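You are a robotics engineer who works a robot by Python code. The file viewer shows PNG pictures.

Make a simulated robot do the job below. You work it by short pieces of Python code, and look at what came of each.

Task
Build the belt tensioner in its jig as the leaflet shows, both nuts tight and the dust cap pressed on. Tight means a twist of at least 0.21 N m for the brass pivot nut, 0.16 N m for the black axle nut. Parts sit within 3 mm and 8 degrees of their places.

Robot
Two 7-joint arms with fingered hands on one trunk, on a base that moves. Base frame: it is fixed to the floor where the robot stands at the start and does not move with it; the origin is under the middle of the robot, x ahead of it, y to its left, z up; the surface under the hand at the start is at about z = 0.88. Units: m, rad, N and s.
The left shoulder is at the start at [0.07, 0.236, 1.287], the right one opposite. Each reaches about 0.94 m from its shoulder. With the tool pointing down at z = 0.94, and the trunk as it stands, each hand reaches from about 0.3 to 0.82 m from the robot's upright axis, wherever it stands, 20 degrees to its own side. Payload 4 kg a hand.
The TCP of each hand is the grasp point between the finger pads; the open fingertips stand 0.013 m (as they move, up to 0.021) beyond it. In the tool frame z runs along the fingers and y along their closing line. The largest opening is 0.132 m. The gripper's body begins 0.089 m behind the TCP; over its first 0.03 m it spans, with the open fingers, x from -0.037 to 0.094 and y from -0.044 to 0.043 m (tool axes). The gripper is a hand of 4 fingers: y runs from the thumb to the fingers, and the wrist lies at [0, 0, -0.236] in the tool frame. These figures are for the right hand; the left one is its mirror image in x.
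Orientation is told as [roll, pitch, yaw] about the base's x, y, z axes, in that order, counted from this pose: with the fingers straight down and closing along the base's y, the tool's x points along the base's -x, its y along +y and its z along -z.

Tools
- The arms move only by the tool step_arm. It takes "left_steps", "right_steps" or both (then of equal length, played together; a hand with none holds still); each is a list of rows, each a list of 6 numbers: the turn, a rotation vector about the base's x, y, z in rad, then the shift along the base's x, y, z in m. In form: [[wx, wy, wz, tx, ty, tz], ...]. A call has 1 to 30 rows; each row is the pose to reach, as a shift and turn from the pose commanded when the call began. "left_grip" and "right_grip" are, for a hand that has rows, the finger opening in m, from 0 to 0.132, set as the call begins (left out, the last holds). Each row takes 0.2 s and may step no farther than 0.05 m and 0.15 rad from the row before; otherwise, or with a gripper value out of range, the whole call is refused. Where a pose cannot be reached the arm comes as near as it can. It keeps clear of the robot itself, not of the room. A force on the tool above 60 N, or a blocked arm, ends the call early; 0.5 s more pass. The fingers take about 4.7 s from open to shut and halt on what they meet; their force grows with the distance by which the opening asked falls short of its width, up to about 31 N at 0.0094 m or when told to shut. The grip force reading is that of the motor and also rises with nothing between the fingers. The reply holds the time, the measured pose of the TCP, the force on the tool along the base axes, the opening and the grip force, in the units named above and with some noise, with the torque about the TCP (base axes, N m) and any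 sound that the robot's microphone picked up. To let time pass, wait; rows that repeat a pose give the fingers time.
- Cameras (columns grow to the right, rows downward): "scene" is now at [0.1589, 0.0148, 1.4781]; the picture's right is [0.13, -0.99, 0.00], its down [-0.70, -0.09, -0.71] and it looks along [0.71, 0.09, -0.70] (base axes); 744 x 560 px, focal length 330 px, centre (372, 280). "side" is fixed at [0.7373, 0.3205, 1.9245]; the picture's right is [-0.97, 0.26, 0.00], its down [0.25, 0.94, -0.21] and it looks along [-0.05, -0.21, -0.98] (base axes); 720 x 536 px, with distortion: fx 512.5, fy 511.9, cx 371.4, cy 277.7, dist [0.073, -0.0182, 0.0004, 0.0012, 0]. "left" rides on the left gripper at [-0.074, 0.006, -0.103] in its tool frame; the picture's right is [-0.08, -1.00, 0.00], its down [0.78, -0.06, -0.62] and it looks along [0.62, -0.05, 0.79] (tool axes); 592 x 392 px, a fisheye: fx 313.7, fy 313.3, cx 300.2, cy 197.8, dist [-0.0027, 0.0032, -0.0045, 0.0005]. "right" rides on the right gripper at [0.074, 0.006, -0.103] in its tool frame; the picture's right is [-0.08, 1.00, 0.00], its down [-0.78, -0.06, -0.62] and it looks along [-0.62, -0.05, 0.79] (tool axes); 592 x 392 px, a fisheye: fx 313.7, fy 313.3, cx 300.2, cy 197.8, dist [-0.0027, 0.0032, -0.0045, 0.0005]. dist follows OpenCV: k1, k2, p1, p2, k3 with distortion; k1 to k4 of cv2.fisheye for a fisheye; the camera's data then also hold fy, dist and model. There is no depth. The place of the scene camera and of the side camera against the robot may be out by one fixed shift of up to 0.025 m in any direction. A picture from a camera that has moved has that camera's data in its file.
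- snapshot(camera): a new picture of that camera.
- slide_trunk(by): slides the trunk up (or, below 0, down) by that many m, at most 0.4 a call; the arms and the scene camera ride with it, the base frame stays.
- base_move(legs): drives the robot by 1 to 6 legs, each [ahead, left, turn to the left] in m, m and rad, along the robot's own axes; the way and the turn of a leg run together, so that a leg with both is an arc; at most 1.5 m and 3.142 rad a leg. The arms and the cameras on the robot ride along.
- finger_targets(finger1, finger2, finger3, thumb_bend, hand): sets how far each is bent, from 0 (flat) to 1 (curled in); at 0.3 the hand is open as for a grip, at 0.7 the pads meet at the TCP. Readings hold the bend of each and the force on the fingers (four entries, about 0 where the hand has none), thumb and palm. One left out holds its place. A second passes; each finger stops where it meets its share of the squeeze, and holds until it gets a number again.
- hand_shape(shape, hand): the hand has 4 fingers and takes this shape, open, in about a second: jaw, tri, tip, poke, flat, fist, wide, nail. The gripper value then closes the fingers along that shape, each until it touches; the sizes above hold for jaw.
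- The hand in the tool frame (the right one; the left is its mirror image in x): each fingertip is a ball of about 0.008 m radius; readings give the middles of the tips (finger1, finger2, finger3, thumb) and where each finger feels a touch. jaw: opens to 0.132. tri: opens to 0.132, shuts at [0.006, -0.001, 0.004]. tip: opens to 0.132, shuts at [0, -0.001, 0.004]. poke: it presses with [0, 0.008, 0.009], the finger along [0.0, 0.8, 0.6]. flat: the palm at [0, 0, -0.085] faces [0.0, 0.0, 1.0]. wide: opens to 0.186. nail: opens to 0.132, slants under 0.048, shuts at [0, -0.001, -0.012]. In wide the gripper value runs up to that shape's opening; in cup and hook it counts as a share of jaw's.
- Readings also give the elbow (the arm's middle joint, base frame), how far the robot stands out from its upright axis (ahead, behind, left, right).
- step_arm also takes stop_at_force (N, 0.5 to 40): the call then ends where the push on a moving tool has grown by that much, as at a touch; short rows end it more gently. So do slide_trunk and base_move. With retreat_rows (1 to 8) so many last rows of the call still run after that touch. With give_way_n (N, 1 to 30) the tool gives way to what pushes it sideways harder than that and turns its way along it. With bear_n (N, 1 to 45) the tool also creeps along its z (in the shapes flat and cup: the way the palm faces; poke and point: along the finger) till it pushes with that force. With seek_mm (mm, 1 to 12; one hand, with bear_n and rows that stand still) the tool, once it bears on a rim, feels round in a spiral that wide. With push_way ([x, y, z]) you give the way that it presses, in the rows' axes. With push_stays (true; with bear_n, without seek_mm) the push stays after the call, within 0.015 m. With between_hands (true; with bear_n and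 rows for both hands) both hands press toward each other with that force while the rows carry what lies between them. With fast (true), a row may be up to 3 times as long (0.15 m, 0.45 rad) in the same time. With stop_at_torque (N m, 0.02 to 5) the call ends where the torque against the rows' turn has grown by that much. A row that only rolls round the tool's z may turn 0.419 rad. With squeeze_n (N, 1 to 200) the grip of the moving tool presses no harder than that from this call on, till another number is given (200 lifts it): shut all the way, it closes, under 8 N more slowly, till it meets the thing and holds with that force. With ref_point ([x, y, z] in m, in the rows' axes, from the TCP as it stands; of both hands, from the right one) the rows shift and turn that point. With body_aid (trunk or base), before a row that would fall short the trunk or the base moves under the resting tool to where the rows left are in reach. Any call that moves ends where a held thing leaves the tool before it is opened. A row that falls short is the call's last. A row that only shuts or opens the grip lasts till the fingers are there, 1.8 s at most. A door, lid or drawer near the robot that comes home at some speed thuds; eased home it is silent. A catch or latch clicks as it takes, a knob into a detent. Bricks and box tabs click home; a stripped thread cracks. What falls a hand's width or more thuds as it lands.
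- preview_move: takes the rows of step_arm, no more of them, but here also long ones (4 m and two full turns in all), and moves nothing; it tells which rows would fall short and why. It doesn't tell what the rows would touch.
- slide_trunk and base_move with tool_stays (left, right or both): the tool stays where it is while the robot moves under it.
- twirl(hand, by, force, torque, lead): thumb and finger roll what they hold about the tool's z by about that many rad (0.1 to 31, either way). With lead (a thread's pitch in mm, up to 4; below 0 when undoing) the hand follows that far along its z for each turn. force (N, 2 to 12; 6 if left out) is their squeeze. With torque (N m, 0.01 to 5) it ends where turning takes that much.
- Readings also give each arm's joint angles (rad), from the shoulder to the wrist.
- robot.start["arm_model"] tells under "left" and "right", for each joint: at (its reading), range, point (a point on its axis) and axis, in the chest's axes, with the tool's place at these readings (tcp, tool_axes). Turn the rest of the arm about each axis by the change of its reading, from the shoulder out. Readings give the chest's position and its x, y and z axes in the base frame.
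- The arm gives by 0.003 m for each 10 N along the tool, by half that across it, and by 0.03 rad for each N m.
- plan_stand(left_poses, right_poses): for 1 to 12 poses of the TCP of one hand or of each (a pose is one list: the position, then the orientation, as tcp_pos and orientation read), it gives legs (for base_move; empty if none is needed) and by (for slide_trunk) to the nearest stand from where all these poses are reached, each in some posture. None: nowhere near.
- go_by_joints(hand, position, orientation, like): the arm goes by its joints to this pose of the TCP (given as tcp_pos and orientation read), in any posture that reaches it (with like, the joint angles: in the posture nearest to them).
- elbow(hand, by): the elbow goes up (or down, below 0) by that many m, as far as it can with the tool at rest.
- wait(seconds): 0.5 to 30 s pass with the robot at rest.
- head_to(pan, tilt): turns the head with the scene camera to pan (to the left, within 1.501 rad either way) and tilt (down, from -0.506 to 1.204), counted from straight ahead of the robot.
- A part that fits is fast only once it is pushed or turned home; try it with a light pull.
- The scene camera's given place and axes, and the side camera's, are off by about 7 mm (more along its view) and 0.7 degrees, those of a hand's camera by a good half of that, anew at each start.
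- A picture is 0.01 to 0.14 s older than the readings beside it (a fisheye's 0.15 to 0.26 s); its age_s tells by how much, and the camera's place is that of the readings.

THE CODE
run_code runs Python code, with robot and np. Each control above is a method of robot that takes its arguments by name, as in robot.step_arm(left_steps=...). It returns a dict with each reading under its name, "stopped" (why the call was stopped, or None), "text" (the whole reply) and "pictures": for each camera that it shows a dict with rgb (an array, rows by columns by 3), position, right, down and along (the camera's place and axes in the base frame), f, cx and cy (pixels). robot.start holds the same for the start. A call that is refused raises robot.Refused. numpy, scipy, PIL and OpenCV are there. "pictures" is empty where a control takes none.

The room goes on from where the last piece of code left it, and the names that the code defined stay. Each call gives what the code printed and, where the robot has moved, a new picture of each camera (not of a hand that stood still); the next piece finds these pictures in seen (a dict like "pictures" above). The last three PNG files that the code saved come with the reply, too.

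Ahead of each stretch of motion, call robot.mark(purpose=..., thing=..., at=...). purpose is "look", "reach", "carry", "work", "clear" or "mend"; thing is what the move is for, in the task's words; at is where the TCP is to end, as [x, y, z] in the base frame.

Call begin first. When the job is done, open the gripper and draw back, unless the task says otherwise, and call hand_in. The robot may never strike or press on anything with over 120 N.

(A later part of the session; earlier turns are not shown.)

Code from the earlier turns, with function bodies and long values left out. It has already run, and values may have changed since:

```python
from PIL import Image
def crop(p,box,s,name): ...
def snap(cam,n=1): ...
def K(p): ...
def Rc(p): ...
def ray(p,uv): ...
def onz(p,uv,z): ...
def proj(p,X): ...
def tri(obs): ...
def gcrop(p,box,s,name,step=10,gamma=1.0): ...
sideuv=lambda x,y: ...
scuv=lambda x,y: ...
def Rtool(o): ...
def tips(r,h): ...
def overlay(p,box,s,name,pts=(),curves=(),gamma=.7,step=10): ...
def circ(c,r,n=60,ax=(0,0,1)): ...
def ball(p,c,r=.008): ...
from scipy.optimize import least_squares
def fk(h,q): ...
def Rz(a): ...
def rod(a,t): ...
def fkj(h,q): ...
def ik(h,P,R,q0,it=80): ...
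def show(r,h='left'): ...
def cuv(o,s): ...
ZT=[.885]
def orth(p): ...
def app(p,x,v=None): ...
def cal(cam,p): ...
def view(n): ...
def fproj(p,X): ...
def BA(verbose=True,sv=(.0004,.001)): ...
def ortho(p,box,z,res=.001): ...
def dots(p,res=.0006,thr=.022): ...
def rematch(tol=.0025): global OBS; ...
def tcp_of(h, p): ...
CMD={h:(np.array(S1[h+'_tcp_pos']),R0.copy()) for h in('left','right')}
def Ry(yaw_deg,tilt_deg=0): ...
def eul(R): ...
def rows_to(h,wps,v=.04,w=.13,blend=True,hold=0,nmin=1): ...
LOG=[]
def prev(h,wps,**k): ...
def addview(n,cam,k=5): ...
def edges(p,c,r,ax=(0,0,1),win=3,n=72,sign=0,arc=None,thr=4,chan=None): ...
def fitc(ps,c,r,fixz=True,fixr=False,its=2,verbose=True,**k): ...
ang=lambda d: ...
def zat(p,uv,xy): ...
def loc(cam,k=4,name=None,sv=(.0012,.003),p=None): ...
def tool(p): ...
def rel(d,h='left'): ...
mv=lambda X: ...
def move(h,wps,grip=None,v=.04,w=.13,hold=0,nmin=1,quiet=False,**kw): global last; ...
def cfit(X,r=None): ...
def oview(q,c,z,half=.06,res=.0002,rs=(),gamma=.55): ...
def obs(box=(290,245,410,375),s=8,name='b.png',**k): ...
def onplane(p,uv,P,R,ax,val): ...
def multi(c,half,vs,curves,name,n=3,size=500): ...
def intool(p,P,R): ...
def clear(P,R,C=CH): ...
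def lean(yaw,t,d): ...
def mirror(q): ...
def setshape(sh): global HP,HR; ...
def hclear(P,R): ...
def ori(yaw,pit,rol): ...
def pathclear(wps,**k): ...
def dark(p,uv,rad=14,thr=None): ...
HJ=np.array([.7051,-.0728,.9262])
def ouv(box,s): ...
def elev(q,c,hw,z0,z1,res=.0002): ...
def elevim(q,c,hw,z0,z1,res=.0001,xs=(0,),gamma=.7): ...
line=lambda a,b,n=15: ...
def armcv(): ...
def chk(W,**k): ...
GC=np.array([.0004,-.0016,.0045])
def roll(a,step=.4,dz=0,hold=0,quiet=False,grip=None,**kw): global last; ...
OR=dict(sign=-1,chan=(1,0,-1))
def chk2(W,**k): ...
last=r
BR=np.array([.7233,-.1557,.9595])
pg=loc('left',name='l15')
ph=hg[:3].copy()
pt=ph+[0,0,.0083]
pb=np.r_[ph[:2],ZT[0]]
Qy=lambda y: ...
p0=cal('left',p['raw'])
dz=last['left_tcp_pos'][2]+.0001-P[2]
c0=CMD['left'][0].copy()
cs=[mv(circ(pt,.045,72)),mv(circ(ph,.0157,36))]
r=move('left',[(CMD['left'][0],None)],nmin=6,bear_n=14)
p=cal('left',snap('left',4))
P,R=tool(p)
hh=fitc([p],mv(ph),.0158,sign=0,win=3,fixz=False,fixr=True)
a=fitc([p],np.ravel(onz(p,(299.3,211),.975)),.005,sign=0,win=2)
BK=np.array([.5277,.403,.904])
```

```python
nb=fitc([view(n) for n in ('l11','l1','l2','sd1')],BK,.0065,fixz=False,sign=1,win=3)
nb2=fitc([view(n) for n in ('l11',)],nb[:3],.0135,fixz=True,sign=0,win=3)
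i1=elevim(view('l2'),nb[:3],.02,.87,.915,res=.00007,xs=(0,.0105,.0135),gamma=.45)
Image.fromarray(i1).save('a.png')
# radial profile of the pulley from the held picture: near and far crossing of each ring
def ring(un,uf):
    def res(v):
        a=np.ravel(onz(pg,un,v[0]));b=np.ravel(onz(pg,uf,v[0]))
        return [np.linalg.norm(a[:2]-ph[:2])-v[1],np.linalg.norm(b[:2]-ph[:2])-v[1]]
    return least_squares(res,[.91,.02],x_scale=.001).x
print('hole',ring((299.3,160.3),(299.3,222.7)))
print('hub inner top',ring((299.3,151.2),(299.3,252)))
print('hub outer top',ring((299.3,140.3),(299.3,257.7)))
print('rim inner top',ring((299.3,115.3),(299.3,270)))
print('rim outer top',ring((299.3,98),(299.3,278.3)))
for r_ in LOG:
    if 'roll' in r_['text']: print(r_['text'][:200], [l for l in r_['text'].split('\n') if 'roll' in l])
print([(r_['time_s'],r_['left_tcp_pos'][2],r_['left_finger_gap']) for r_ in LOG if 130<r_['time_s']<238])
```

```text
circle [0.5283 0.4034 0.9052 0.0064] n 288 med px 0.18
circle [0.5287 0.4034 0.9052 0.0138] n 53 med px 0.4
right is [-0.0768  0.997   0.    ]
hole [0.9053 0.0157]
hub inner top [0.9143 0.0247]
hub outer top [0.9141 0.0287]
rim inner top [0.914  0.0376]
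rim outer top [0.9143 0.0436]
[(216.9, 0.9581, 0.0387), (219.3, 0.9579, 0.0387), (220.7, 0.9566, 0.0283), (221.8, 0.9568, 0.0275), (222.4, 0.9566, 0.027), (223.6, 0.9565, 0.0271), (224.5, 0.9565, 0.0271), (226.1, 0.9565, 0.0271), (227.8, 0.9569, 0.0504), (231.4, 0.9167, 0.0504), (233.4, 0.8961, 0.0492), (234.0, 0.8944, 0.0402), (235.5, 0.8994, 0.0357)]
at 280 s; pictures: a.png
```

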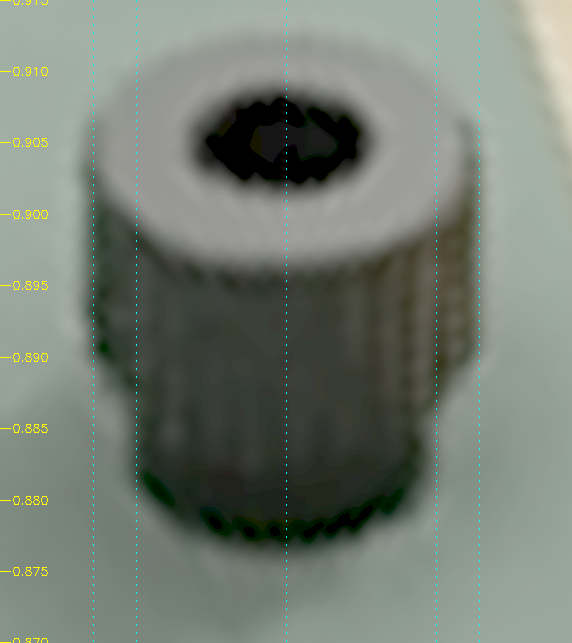

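```python
for r_ in LOG:
    t=r_['time_s']
    if 105<t<131 or 216<t<245:
        print(t,r_['left_tcp_pos'],r_['left_orientation'][2],'F',r_['left_contact_force'],'gap',r_['left_finger_gap'],r_['left_fingertips'][1],r_['left_fingertips'][3],r_['left_finger forces'],r_.get('left_touch'),r_['stopped'])
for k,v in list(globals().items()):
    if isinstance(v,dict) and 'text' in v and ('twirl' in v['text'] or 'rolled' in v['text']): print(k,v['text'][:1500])
```

```text
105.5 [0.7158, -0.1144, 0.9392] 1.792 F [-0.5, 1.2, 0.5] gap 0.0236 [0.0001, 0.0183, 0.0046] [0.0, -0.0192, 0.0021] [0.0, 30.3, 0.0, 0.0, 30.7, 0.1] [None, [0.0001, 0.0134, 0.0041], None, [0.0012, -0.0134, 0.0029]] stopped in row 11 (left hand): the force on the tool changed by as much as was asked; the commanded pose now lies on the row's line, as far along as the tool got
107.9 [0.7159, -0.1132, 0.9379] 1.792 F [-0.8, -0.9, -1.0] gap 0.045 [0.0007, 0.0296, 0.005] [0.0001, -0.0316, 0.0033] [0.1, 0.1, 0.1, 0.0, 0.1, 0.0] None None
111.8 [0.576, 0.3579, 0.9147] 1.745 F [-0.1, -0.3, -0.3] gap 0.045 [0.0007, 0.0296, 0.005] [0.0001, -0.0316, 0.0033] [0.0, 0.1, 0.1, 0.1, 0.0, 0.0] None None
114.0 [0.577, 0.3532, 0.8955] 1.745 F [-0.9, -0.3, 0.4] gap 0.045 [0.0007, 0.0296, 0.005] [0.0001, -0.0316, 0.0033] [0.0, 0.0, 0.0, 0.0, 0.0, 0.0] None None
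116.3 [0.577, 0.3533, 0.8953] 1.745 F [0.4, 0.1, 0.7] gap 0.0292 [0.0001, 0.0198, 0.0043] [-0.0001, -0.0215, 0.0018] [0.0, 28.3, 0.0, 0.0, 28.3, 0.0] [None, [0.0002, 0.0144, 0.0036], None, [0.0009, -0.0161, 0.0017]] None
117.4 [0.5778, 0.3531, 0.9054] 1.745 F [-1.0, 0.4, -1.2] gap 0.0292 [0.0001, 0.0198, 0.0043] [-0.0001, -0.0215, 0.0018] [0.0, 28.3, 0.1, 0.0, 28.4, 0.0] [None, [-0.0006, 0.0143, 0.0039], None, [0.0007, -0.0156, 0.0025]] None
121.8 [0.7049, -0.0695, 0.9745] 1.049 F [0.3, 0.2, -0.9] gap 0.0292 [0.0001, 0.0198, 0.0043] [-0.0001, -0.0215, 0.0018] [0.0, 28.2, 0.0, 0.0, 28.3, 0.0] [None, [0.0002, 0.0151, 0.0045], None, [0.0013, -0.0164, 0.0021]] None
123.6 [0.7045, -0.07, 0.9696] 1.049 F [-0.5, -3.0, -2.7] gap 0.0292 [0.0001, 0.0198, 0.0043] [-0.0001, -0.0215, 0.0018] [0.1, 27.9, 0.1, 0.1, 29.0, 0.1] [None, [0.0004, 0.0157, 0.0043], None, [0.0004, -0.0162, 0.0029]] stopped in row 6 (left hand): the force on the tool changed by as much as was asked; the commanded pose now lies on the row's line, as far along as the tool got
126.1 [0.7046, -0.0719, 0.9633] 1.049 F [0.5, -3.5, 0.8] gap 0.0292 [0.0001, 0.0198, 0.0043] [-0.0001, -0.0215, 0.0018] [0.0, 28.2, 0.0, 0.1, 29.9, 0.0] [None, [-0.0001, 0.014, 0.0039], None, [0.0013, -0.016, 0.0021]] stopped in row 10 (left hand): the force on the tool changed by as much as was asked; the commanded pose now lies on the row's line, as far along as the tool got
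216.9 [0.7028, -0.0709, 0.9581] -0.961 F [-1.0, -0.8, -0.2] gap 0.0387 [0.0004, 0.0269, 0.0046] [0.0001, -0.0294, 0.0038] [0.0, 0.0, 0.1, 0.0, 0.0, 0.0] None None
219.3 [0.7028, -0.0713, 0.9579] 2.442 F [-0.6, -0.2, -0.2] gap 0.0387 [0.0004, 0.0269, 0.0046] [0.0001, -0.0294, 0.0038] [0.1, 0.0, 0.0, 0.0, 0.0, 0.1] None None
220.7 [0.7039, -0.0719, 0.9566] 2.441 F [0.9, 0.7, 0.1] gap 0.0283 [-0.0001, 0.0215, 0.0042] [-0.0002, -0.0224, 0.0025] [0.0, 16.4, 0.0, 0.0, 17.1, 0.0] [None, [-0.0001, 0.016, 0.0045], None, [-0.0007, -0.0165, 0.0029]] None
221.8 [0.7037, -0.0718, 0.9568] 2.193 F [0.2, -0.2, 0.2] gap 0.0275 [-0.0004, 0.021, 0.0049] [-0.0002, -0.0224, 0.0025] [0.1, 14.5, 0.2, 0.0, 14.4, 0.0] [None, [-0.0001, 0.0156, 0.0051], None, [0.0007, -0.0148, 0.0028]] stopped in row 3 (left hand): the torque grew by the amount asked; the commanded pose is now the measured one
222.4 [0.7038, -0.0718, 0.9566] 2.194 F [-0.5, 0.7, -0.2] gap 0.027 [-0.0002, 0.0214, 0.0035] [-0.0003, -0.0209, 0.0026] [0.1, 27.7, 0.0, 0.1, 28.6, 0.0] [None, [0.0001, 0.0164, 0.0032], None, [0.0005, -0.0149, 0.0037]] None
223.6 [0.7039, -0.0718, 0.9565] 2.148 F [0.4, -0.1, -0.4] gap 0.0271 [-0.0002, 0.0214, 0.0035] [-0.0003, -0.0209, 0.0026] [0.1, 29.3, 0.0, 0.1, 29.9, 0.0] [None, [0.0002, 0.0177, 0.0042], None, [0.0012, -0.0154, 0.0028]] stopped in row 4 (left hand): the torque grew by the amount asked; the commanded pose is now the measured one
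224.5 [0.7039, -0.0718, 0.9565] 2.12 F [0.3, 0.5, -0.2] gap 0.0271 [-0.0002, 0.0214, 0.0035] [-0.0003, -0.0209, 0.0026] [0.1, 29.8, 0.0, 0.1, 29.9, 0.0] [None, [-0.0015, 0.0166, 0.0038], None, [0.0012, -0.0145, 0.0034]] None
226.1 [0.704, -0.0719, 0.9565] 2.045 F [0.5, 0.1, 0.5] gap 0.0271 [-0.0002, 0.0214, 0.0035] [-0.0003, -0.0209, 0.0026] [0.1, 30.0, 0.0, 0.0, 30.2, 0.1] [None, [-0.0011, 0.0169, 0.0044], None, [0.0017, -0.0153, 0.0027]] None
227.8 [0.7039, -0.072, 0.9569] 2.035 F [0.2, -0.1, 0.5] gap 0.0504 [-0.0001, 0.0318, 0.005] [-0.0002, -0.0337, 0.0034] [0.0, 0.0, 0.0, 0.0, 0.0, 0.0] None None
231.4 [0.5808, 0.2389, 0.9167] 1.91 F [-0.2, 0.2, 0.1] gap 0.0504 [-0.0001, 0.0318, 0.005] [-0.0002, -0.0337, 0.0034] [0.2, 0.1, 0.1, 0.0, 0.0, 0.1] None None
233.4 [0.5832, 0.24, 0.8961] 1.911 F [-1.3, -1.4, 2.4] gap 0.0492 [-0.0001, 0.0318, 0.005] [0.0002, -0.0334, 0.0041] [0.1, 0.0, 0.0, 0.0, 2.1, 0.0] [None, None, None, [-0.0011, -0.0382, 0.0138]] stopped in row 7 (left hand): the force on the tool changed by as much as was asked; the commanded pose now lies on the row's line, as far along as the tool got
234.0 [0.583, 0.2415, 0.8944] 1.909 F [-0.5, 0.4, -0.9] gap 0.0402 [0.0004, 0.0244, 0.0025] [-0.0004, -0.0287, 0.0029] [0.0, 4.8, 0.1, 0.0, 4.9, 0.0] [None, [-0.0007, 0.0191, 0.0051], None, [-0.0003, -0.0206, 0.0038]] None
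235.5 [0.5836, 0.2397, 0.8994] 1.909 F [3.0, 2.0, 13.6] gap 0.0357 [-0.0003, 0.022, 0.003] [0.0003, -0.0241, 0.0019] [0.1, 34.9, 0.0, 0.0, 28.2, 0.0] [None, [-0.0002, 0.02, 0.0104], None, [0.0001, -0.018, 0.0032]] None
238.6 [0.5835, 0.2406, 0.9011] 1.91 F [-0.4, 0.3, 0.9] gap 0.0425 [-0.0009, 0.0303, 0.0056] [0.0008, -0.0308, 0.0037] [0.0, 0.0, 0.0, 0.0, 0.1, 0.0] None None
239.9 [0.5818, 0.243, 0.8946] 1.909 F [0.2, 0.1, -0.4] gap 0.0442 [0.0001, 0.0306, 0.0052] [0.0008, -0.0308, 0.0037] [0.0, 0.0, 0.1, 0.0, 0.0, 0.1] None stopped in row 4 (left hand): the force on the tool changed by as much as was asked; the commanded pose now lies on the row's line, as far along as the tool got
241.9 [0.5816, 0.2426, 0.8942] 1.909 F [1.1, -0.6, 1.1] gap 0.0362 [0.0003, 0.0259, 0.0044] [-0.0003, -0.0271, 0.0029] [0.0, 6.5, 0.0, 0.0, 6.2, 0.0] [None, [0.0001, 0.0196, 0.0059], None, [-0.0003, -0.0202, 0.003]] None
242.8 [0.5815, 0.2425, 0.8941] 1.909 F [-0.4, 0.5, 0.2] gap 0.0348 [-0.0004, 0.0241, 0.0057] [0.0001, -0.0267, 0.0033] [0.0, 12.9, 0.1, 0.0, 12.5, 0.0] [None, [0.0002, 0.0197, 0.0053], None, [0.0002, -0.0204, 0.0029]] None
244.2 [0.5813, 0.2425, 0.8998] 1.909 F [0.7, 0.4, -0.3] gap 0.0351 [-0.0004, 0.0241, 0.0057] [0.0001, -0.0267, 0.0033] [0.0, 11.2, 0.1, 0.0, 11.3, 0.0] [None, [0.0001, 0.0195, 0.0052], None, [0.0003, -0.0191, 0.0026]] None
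at 280 s; pictures: none, as the robot has not moved
```

```python
robot.mark(purpose='clear',thing='pulley',at=[.722,-.156,1.005])
r=robot.hand_shape(shape='tip',hand='left');last=r;print(r['left_tcp_pos'],r['left_contact_force'],r['left_fingertips'])
CMD['left']=(np.array([.7225,-.1547,r['left_tcp_pos'][2]]),Qy(140))
BK=np.array([.5285,.4034,.9052])
setshape('tip')
Q=Ry(190);G=np.r_[(BK-Q@GC)[:2],.928]+[.001,.0012,0]
W=[([.7225,-.1547,1.005],None),([.68,-.02,1.01],Ry(150)),([.60,.20,.975],Ry(170)),([.545,.37,.945],Ry(186)),(G,Q)]
chk(W);prev('left',W+[(np.r_[G[:2],.904],Q)])
```

```text
[0.7221, -0.1561, 0.9562] [-0.5, 0.3, -0.5] [[-0.0226, 0.0979, -0.009], [0.0007, 0.0698, 0.0059], [0.0231, 0.0981, -0.0082], [0.0006, -0.0734, 0.0041]]
18 leaflet 0.128 panel 0.39
18 every row is in reach
left fingertips at the last pose, as now bent (base frame): [[0.523, 0.302, 0.912], [0.541, 0.334, 0.897], [0.568, 0.31, 0.911], [0.516, 0.475, 0.899]]
at 281 s; pictures: scene, left, side
```

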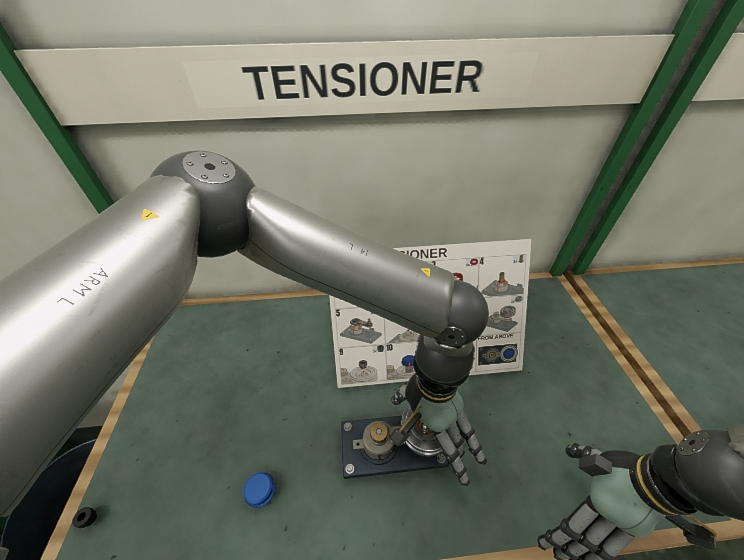

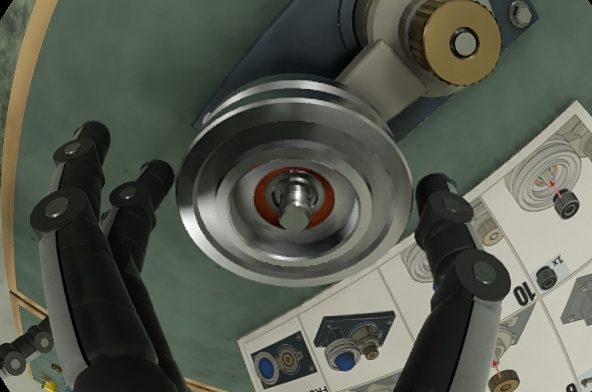

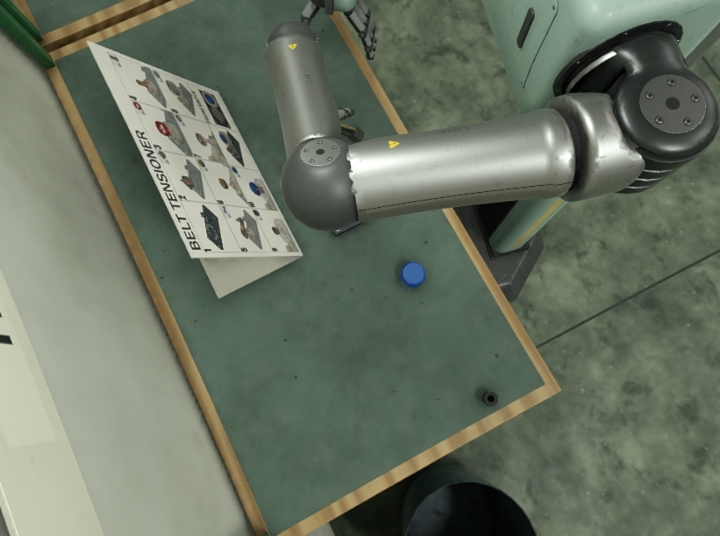

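```python
robot.mark(purpose='reach',thing='black axle nut',at=[.529,.403,.904])
r=move('left',W,grip=.044,v=.035,hold=2)
p=loc('left',name='l16');P,R=tool(p);print(P,eul(R),P+R@GC)
nb=fitc([p],BK,.0064,sign=1,win=6)
fitc([p]+[view(n) for n in ('l11','l1','l2')],BK,.0064,fixz=False,sign=1,win=4)
overlay(p,(200,80,400,260),5,'a.png',curves=[circ(nb[:3],.0137,36),circ(nb[:3],.0064,36)])
pr=loc('right',name='r4')
Image.fromarray(elevim(pr,BR,.055,.915,.995,xs=(0,.045,.006))).save('b.png')
```

```text
t 286.1 stopped: None
   tcp_pos [0.5289, 0.4025, 0.9273]
   orientation [-0.008, 0.0, -2.965]
   contact_force [0.3, -0.2, 0.4]
   wrist_torque [-0.03, 0.01, 0.01]
   finger_gap 0.0434
   gripper_force 0.0
   finger forces [0.0, 0.0, 0.0, 0.1, 0.0, 0.1]
   fingertips [[-0.0231, 0.1033, -0.0129], [-0.0001, 0.0302, 0.0057], [0.0228, 0.1013, -0.0125], [0.0007, -0.0319, 0.0037]]
   joint angles [1.607, 1.923, -2.149, 2.159, -1.114, -0.309, 0.342]
  * left_mean force [-0.09, -0.1, 0.06]
  * left joints allow a turn about the tool's z of [3.316, -2.618]
   cmd [0.5294 0.403  0.928 ] [ 0.      0.     -2.9671]
left dots 9 of 12 off [ 0.0012 -0.001  -0.0002 -0.0017 -0.0004  0.003 ] err 0.29
[0.5287 0.402  0.9284] [-0.0059 -0.001  -2.9671] [0.5288 0.4037 0.9239]
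circle [0.5282 0.4035 0.9052 0.0064] n 72 med px 0.2
circle [0.5283 0.4034 0.9052 0.0064] n 288 med px 0.22
right dots 16 of 20 off [-0.0001  0.0006 -0.0007  0.0016  0.0001  0.0007] err 0.12
right is [ 0.9117 -0.4109  0.    ]
at 286 s; pictures: scene, left, side, a.png, b.png
```

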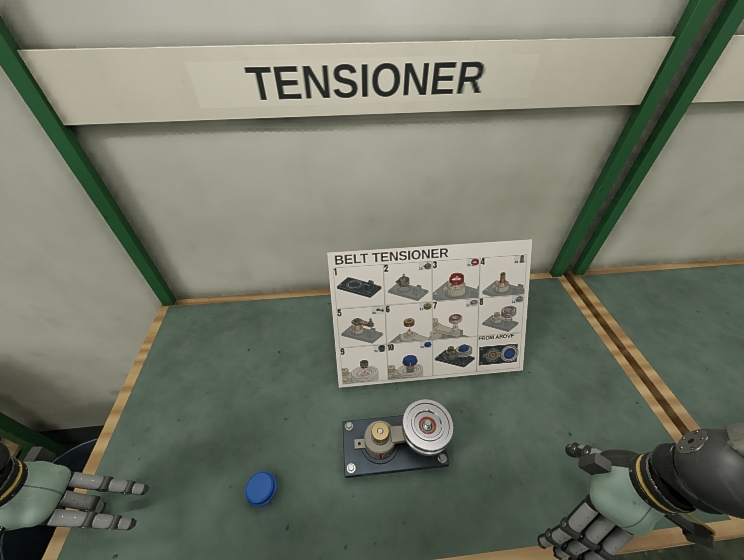

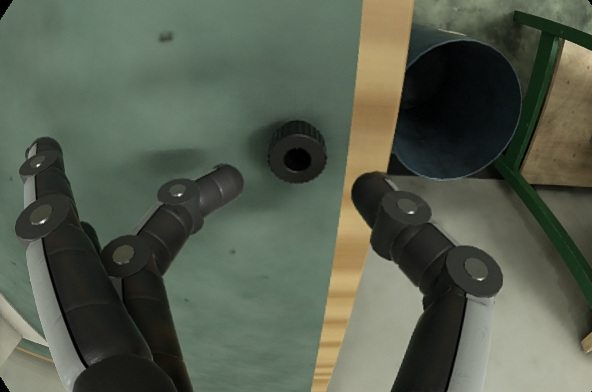

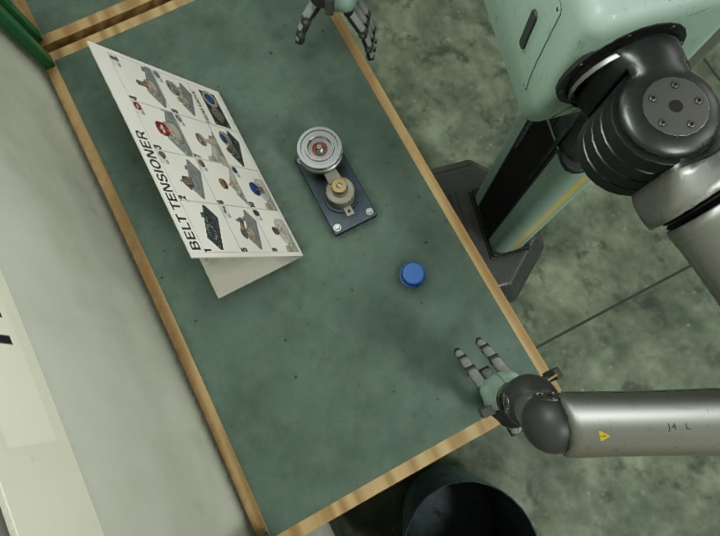

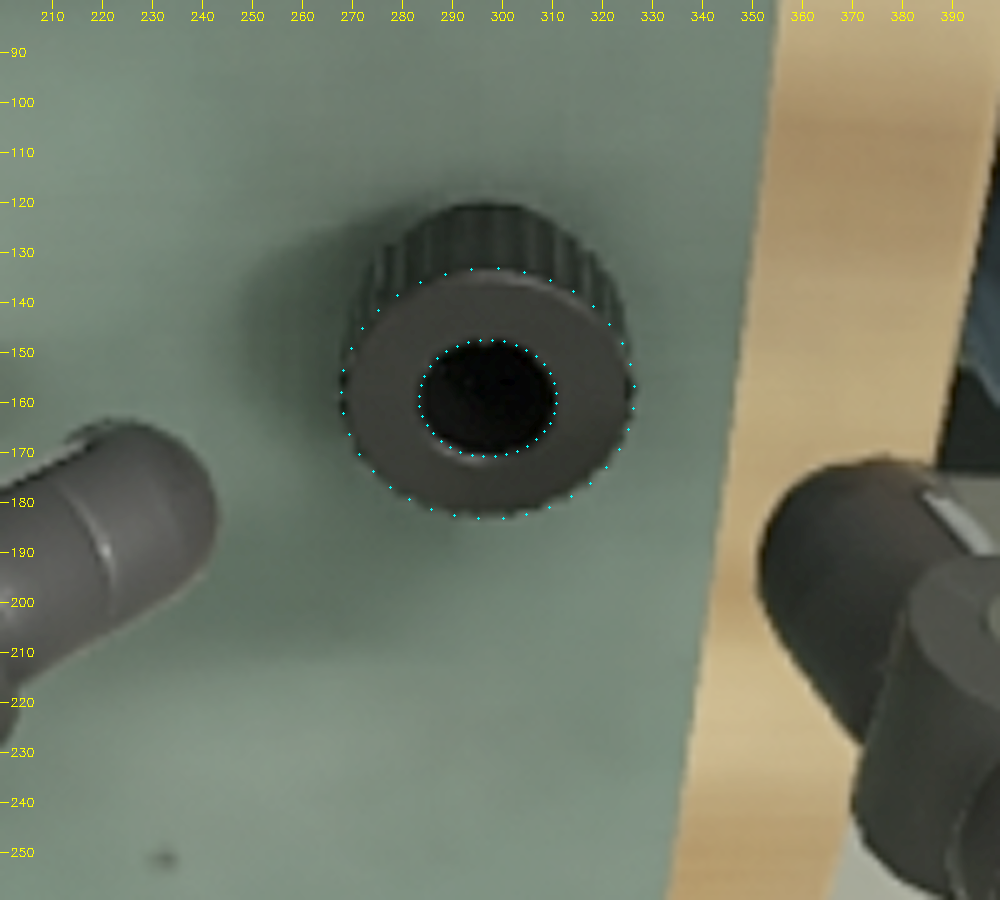

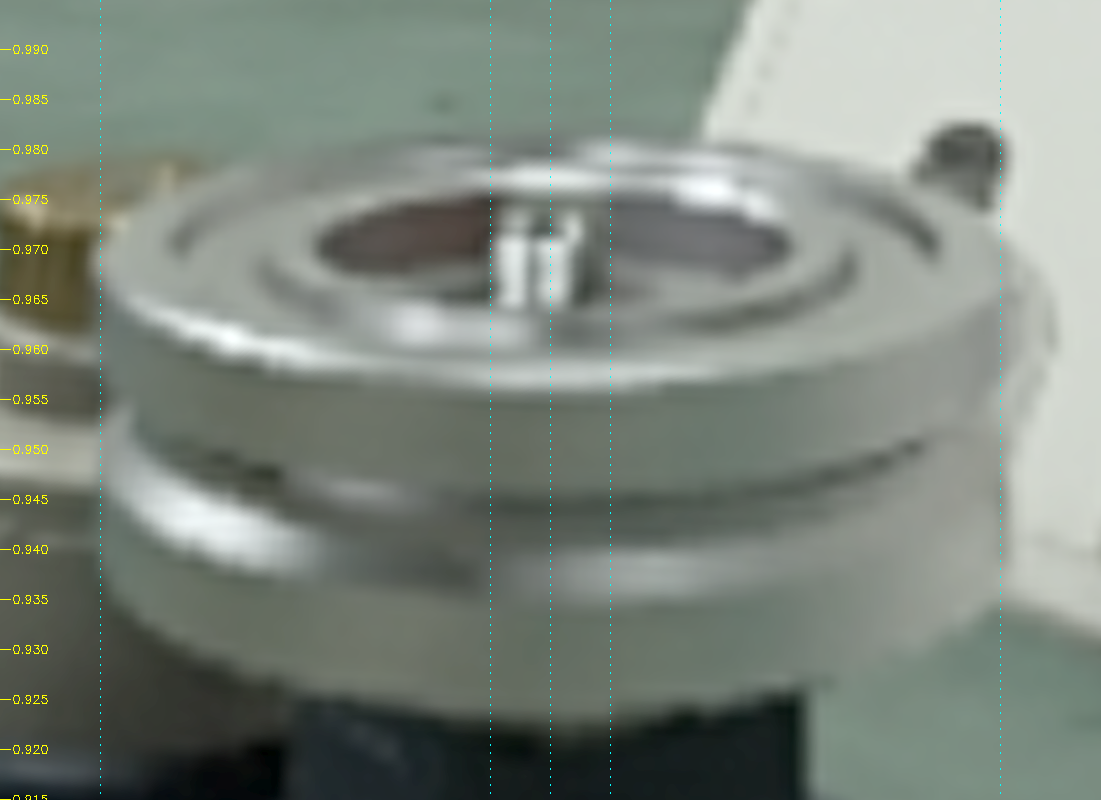

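```python
c0=CMD['left'][0].copy()
r=move('left',[(np.r_[c0[:2]+[-.0004,-.0003],.9025],None)],v=.008,hold=2,quiet=True)
p=loc('left');P,R=tool(p);print(r['left_tcp_pos'],P,eul(R),P+R@GC)
nb=fitc([p],BK,.0064,sign=1,win=6)
e=nb[:2]-(P+R@GC)[:2];print(e)
if np.linalg.norm(e)<.0015:
    r=move('left',[(CMD['left'][0],None)],grip=.018,nmin=1,hold=2)
    pg=loc('left',name='l17');Pg,Rg=tool(pg);print(Pg,eul(Rg))
    nt=fitc([pg],nb[:3],.0064,sign=1,win=6)[:3];nbm=np.r_[nt[:2],ZT[0]]
    overlay(pg,(200,110,400,290),5,'a.png',curves=[circ(nt,.0137,36),circ(nt,.0064,36),circ(nt-[0,0,.014],.0137,36)])
```

```text
left dots 6 of 11 off [ 0.0012 -0.0015 -0.0009 -0.0007 -0.0023  0.0009] err 0.19
[0.5297, 0.4013, 0.9016] [0.5285 0.401  0.9017] [-0.0069 -0.0016 -2.9673] [0.5286 0.4027 0.8973]
circle [0.5279 0.4035 0.9052 0.0064] n 72 med px 0.29
[-0.0007  0.0008]
t 289.5 stopped: None
   tcp_pos [0.5295, 0.4013, 0.9014]
   orientation [-0.008, 0.0, -2.965]
   contact_force [-0.5, -0.8, 0.1]
   wrist_torque [0.05, 0.0, 0.0]
   finger_gap 0.0245
   gripper_force 21.8
   finger forces [0.0, 20.3, 0.0, 0.0, 20.3, 0.0]
   fingertips [[-0.023, 0.0861, 0.0001], [-0.0002, 0.0185, 0.0048], [0.0222, 0.0852, 0.0007], [0.0001, -0.02, 0.0036]]
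   joint angles [1.539, 1.861, -2.201, 2.112, -0.981, -0.321, 0.326]
  * left_mean force [0.18, -0.02, 0.1]
  * left_touch [None, [0.0002, 0.0144, 0.0041], None, [0.0008, -0.014, 0.0029]]
  * left joints allow a turn about the tool's z of [3.316, -2.793]
   cmd [0.529  0.4027 0.9025] [ 0.      0.     -2.9671]
left dots 7 of 13 off [ 0.0014 -0.0015 -0.0006 -0.0008 -0.0016  0.0005] err 0.54
[0.5286 0.401  0.902 ] [-0.0065 -0.001  -2.9673]
circle [0.5285 0.4025 0.9052 0.0065] n 72 med px 0.36
at 290 s; pictures: scene, left, side, a.png
```

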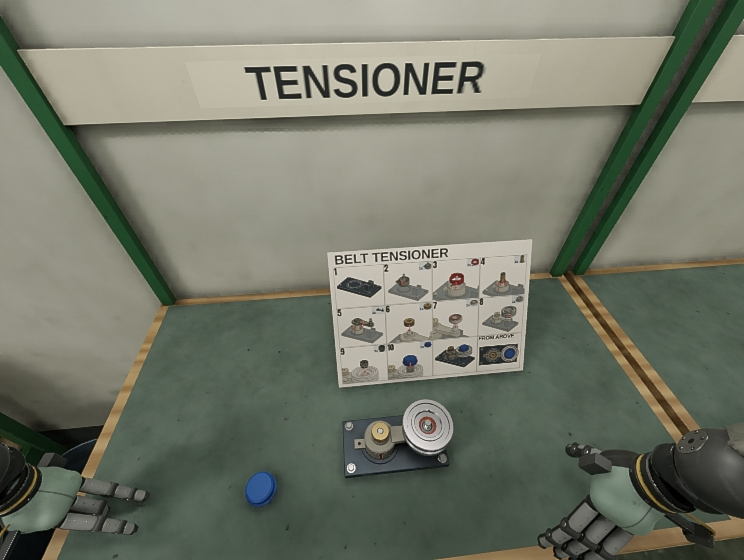

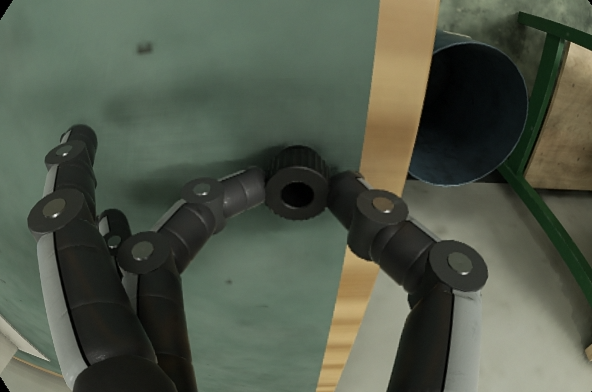

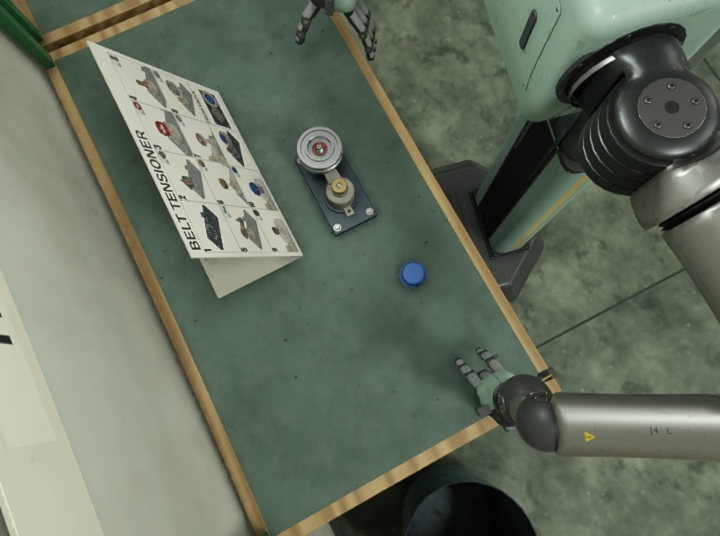

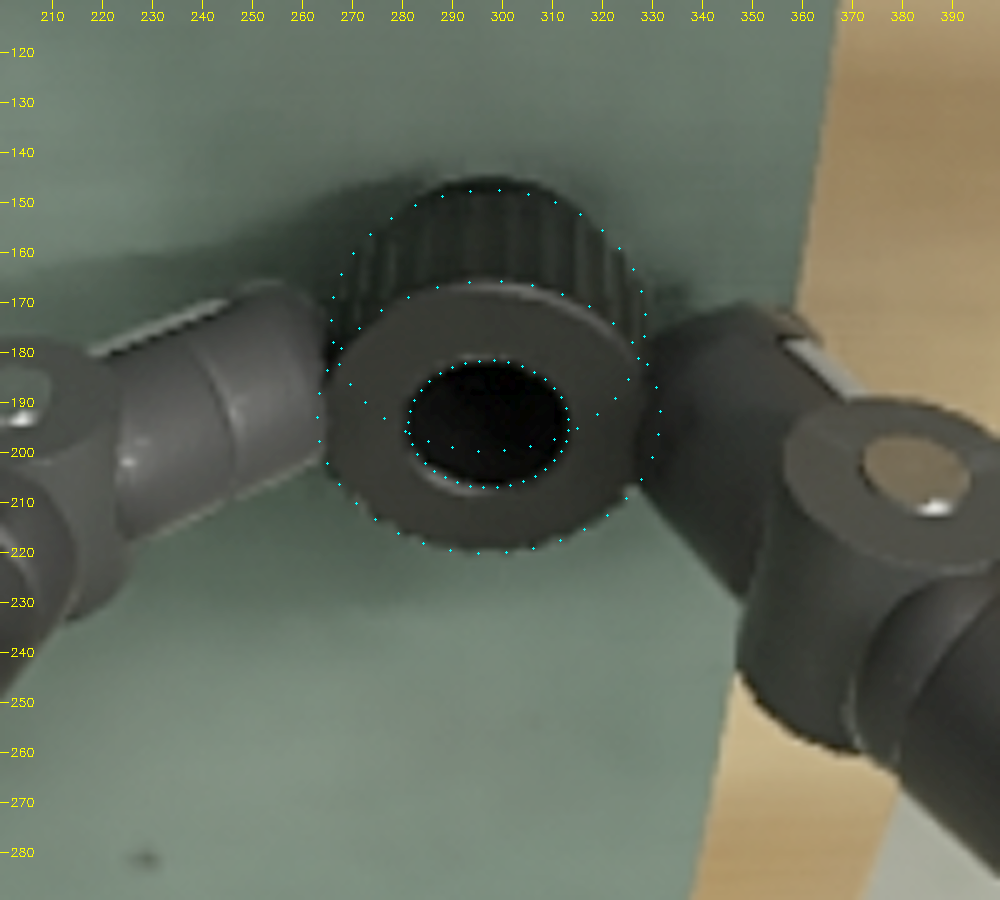

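```python
Qy=lambda y:Rtool([-.003,-.001,np.radians(y)])
Q=Qy(240)
d=(nbm-Pg)@Rg@Q.T;print(d)
G=np.r_[BR[:2],.980]-d+[.001,.0015,0];print(G)
W=[([.533,.395,.93],Qy(190)),([.60,.20,.975],Qy(205)),([.68,-.02,1.012],Qy(228)),(np.r_[G[:2],1.01],Q),(G,Q)]
chk(W);prev('left',W)
print([ (y,round(hclear(np.r_[BR[:2],.985],Ry(y))[0],3)) for y in range(-90,271,30)])
```

```text
[-0.0012  0.0009 -0.0184]
[ 0.7255 -0.1551  0.9984]
17 leaflet 0.082 panel 0.345
17 every row is in reach
left fingertips at the last pose, as now bent (base frame): [[0.788, -0.218, 0.997], [0.741, -0.165, 0.994], [0.81, -0.178, 0.996], [0.707, -0.145, 0.995]]
[(-90, np.float64(0.066)), (-60, np.float64(0.066)), (-30, np.float64(0.081)), (0, np.float64(0.115)), (30, np.float64(0.131)), (60, np.float64(0.135)), (90, np.float64(0.127)), (120, np.float64(0.127)), (150, np.float64(0.137)), (180, np.float64(0.153)), (210, np.float64(0.109)), (240, np.float64(0.077)), (270, np.float64(0.066))]
at 290 s; pictures: scene, side
```

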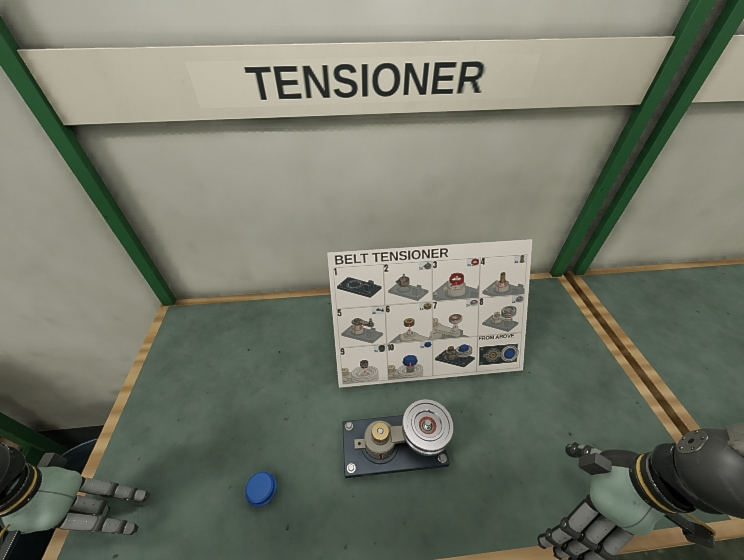

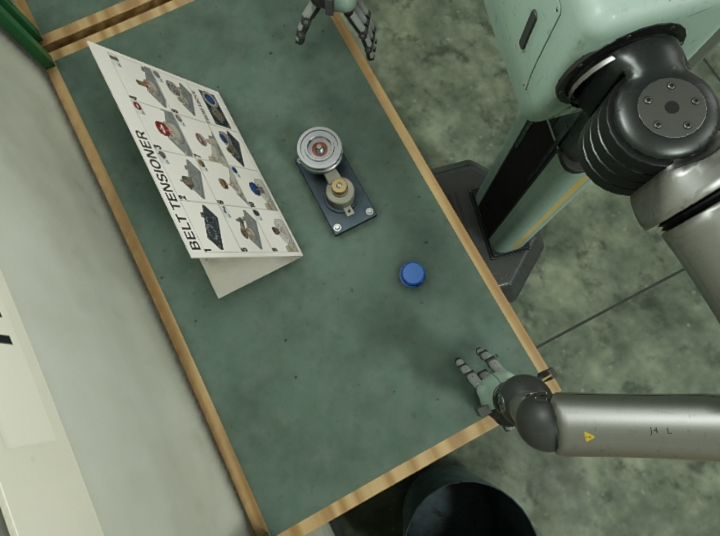

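```python
robot.mark(purpose='carry',thing='black axle nut',at=[.724,-.156,.985])
r=move('left',W[:-2]+[([.718,-.135,1.01],Q),(G,Q)],v=.03,hold=3)
p=loc('left');P,R=tool(p);pr=loc('right');print(P,eul(R),mv(nt),mv(nbm))
fitc([p],mv(nt),.0064,sign=1,win=3)
cs=[mv(circ(nt,.0137,36)),mv(circ(nbm,.0105,36)),circ(np.r_[BR[:2],.975],.005,24),circ(np.r_[BR[:2],.9625],.0157,48),circ(np.r_[BR[:2],.971],.0287,48)]
overlay(p,(200,70,400,250),5,'a.png',curves=cs)
Image.fromarray(elevim(pr,BR,.04,.955,1.015,res=.00008,xs=(0,.0137,.006))).save('b.png')
```

```text
t 295.6 stopped: None
   tcp_pos [0.7249, -0.1536, 0.9994]
   orientation [-0.004, 0.002, -2.091]
   contact_force [-0.4, 0.3, -0.9]
   wrist_torque [-0.02, 0.01, -0.01]
   finger_gap 0.0245
   gripper_force 22.0
   finger forces [0.0, 20.1, 0.1, 0.0, 20.0, 0.1]
   fingertips [[-0.0235, 0.0784, 0.004], [-0.0007, 0.0179, 0.0043], [0.023, 0.0844, 0.0018], [0.0001, -0.02, 0.0036]]
   joint angles [1.648, 0.017, -1.888, 1.751, -1.25, 0.021, 2.772]
  * left_mean force [0.05, -0.33, -0.42]
  * left_touch [None, [0.0004, 0.0141, 0.0045], None, [0.0013, -0.0148, 0.0032]]
  * left joints allow a turn about the tool's z of [4.712, -0.175]
   cmd [ 0.7255 -0.1551  0.9984] [-0.003  -0.001  -2.0944]
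left dots 19 of 21 off [ 0.0021 -0.0025  0.0005  0.0008  0.0012  0.0025] err 0.34
right dots 16 of 18 off [-0.0002  0.0002  0.0001  0.0008  0.      0.0001] err 0.23
[ 0.7256 -0.1572  0.999 ] [-0.004   0.0019 -2.0928] [ 0.7243 -0.1563  1.0022] [ 0.7244 -0.1562  0.9806]
circle [ 0.7243 -0.1563  1.0022  0.0065] n 72 med px 0.28
right is [ 0.9128 -0.4083  0.    ]
at 296 s; pictures: scene, left, side, a.png, b.png
```

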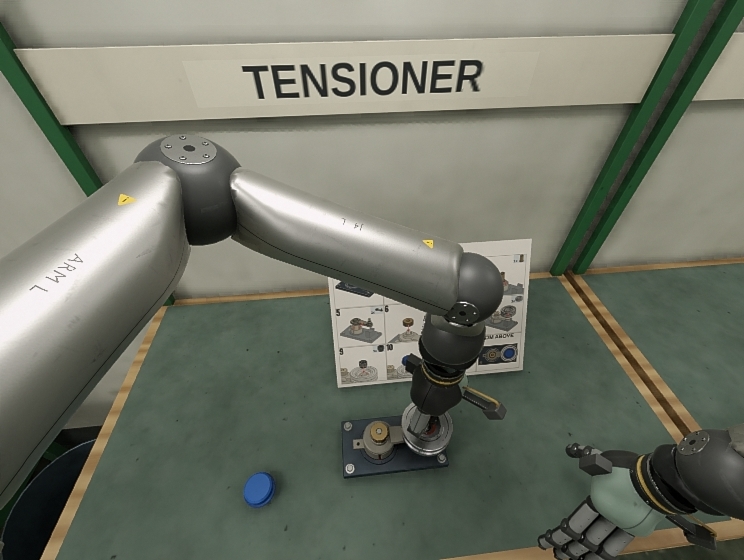

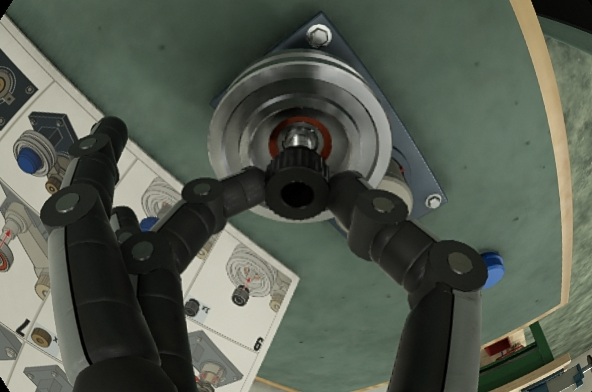

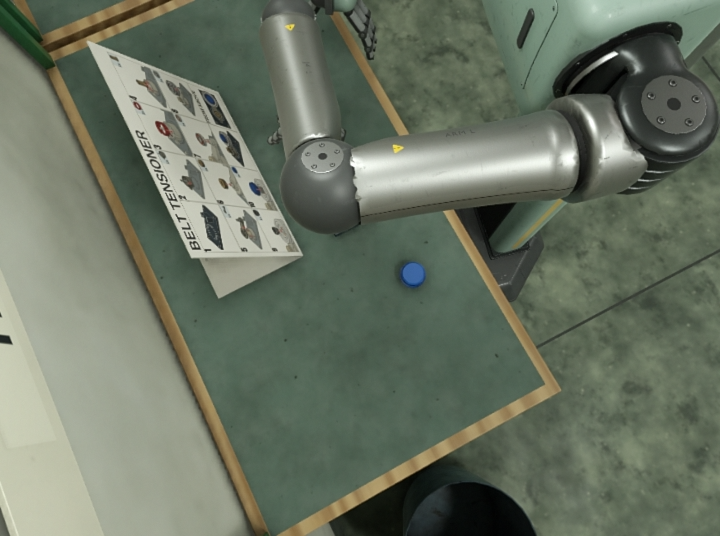

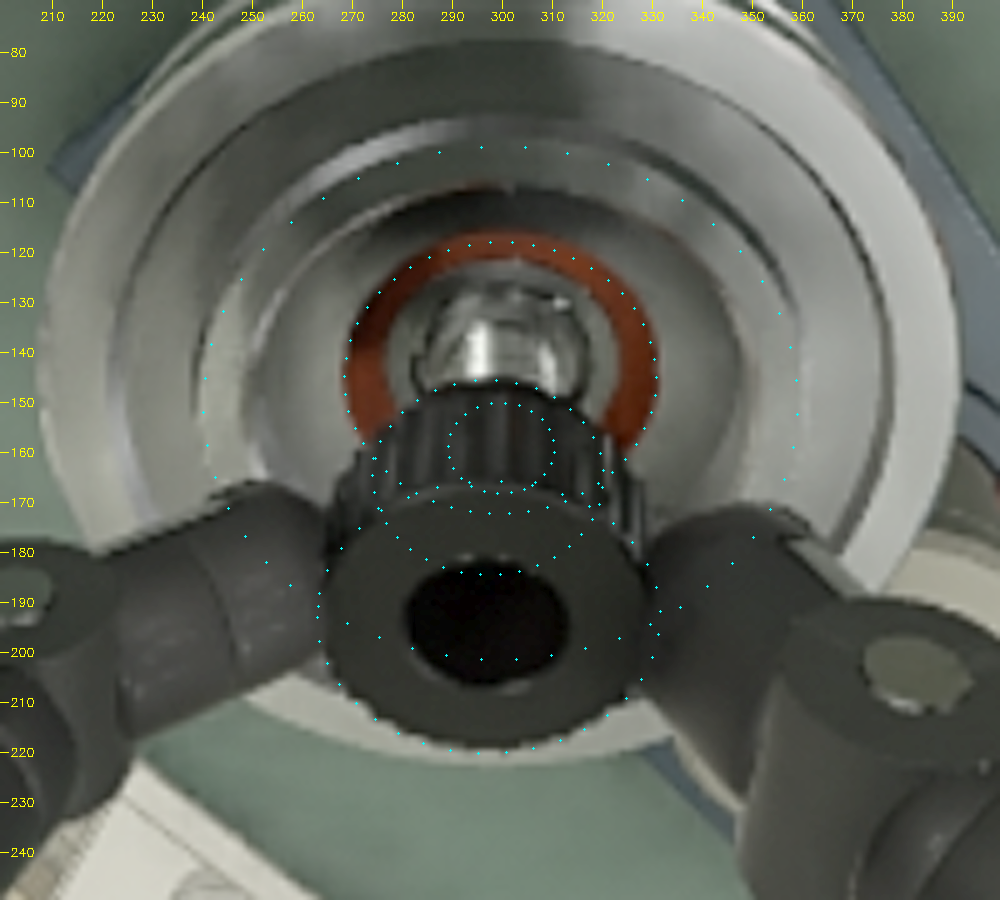

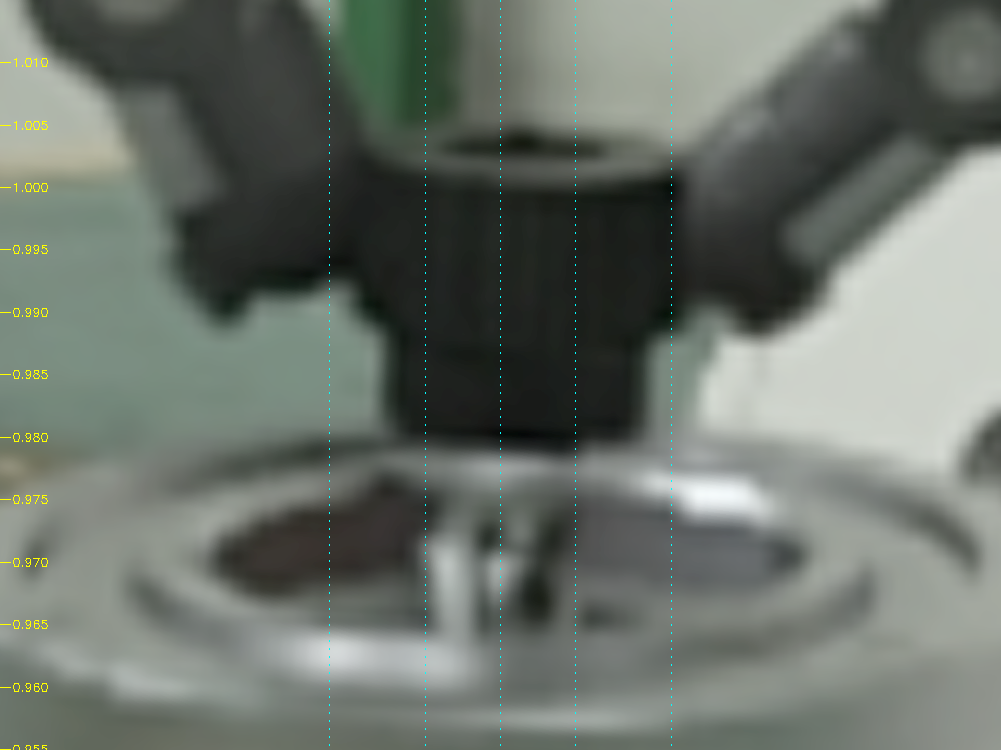

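```python
print(OR)
k=dict(OR);k['sign']=-k['sign'];k['arc']=[(-100,100)];k['win']=3
b1=fitc([p],np.r_[BR[:2],.9597],.012,**k)
k=dict(OR);k['arc']=[(-100,100)];k['win']=3
b2=fitc([p],np.r_[BR[:2],.9625],.0157,**k)
b3=fitc([p],np.r_[BR[:2],.971],.0376,sign=1,arc=[(-100,100)],win=2)
print(mv(nbm))
```

```text
{'sign': -1, 'chan': (1, 0, -1)}
circle [ 0.7227 -0.1562  0.9597  0.012 ] n 40 med px 0.07
circle [ 0.7227 -0.1564  0.9625  0.0157] n 38 med px 0.18
circle [ 0.723  -0.1559  0.971   0.0383] n 37 med px 0.11
[ 0.7244 -0.1562  0.9806]
at 296 s; pictures: none, as the robot has not moved
```

```python
c0=CMD['left'][0].copy();Qn=CMD['left'][1]
r=move('left',[(c0+[-.0012,.0003,-.003],None),(c0+[-.0012,.0003,-.0175],None)],v=.002,hold=2,stop_at_force=5)
cxy=c0[:2]+[-.0012,.0003]
p=loc('left');P,R=tool(p);pr=loc('right');print(P,eul(R),mv(nt),mv(nbm))
fitc([p],mv(nt),.0064,sign=1,win=3)
b3=fitc([p],np.r_[BR[:2],.971],.0383,sign=1,arc=[(-70,70)],win=3)
cs=[mv(circ(nt,.0137,36)),circ(np.r_[BR[:2],.971],.0287,48)]
overlay(p,(200,90,400,270),5,'a.png',curves=cs)
Image.fromarray(elevim(pr,BR,.04,.955,1.015,res=.00008,xs=(0,.0137,.006))).save('b.png')
```

```text
t 298.3 stopped: stopped in row 11 (left hand): the force on the tool changed by as much as was asked; the commanded pose now lies on the row's line, as far along as the tool got
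   tcp_pos [0.7231, -0.1551, 0.9834]
   orientation [-0.002, 0.002, -2.091]
   contact_force [-0.4, 1.2, 0.1]
   wrist_torque [-0.05, -0.04, 0.03]
   finger_gap 0.0248
   gripper_force 22.2
   finger forces [0.0, 20.8, 0.0, 0.1, 21.3, 0.1]
   fingertips [[-0.0235, 0.0784, 0.004], [-0.0007, 0.0179, 0.0043], [0.023, 0.0844, 0.0018], [0.0001, -0.02, 0.0036]]
   joint angles [1.62, 0.012, -1.906, 1.737, -1.236, -0.005, 2.763]
  * left_touch [None, [0.0005, 0.0135, 0.0045], None, [0.0019, -0.0134, 0.0026]]
  * left joints allow a turn about the tool's z of [4.538, -0.175]
   cmd [ 0.7231 -0.1551  0.9834] [-0.002  0.002 -2.091]
left dots 20 of 21 off [ 0.0018 -0.0012 -0.0007  0.0011  0.0013  0.0035] err 0.36
right dots 17 of 18 off [-0.0001  0.0004 -0.0001  0.0015 -0.0002  0.0005] err 0.24
[ 0.7244 -0.1567  0.9845] [-0.002   0.0025 -2.0924] [ 0.7231 -0.1557  0.9878] [ 0.7232 -0.1557  0.9661]
circle [ 0.7231 -0.1555  0.9878  0.0064] n 72 med px 0.22
circle [ 0.723  -0.1558  0.971   0.0385] n 28 med px 0.15
right is [ 0.9128 -0.4084  0.    ]
at 298 s; pictures: scene, left, side, a.png, b.png
```

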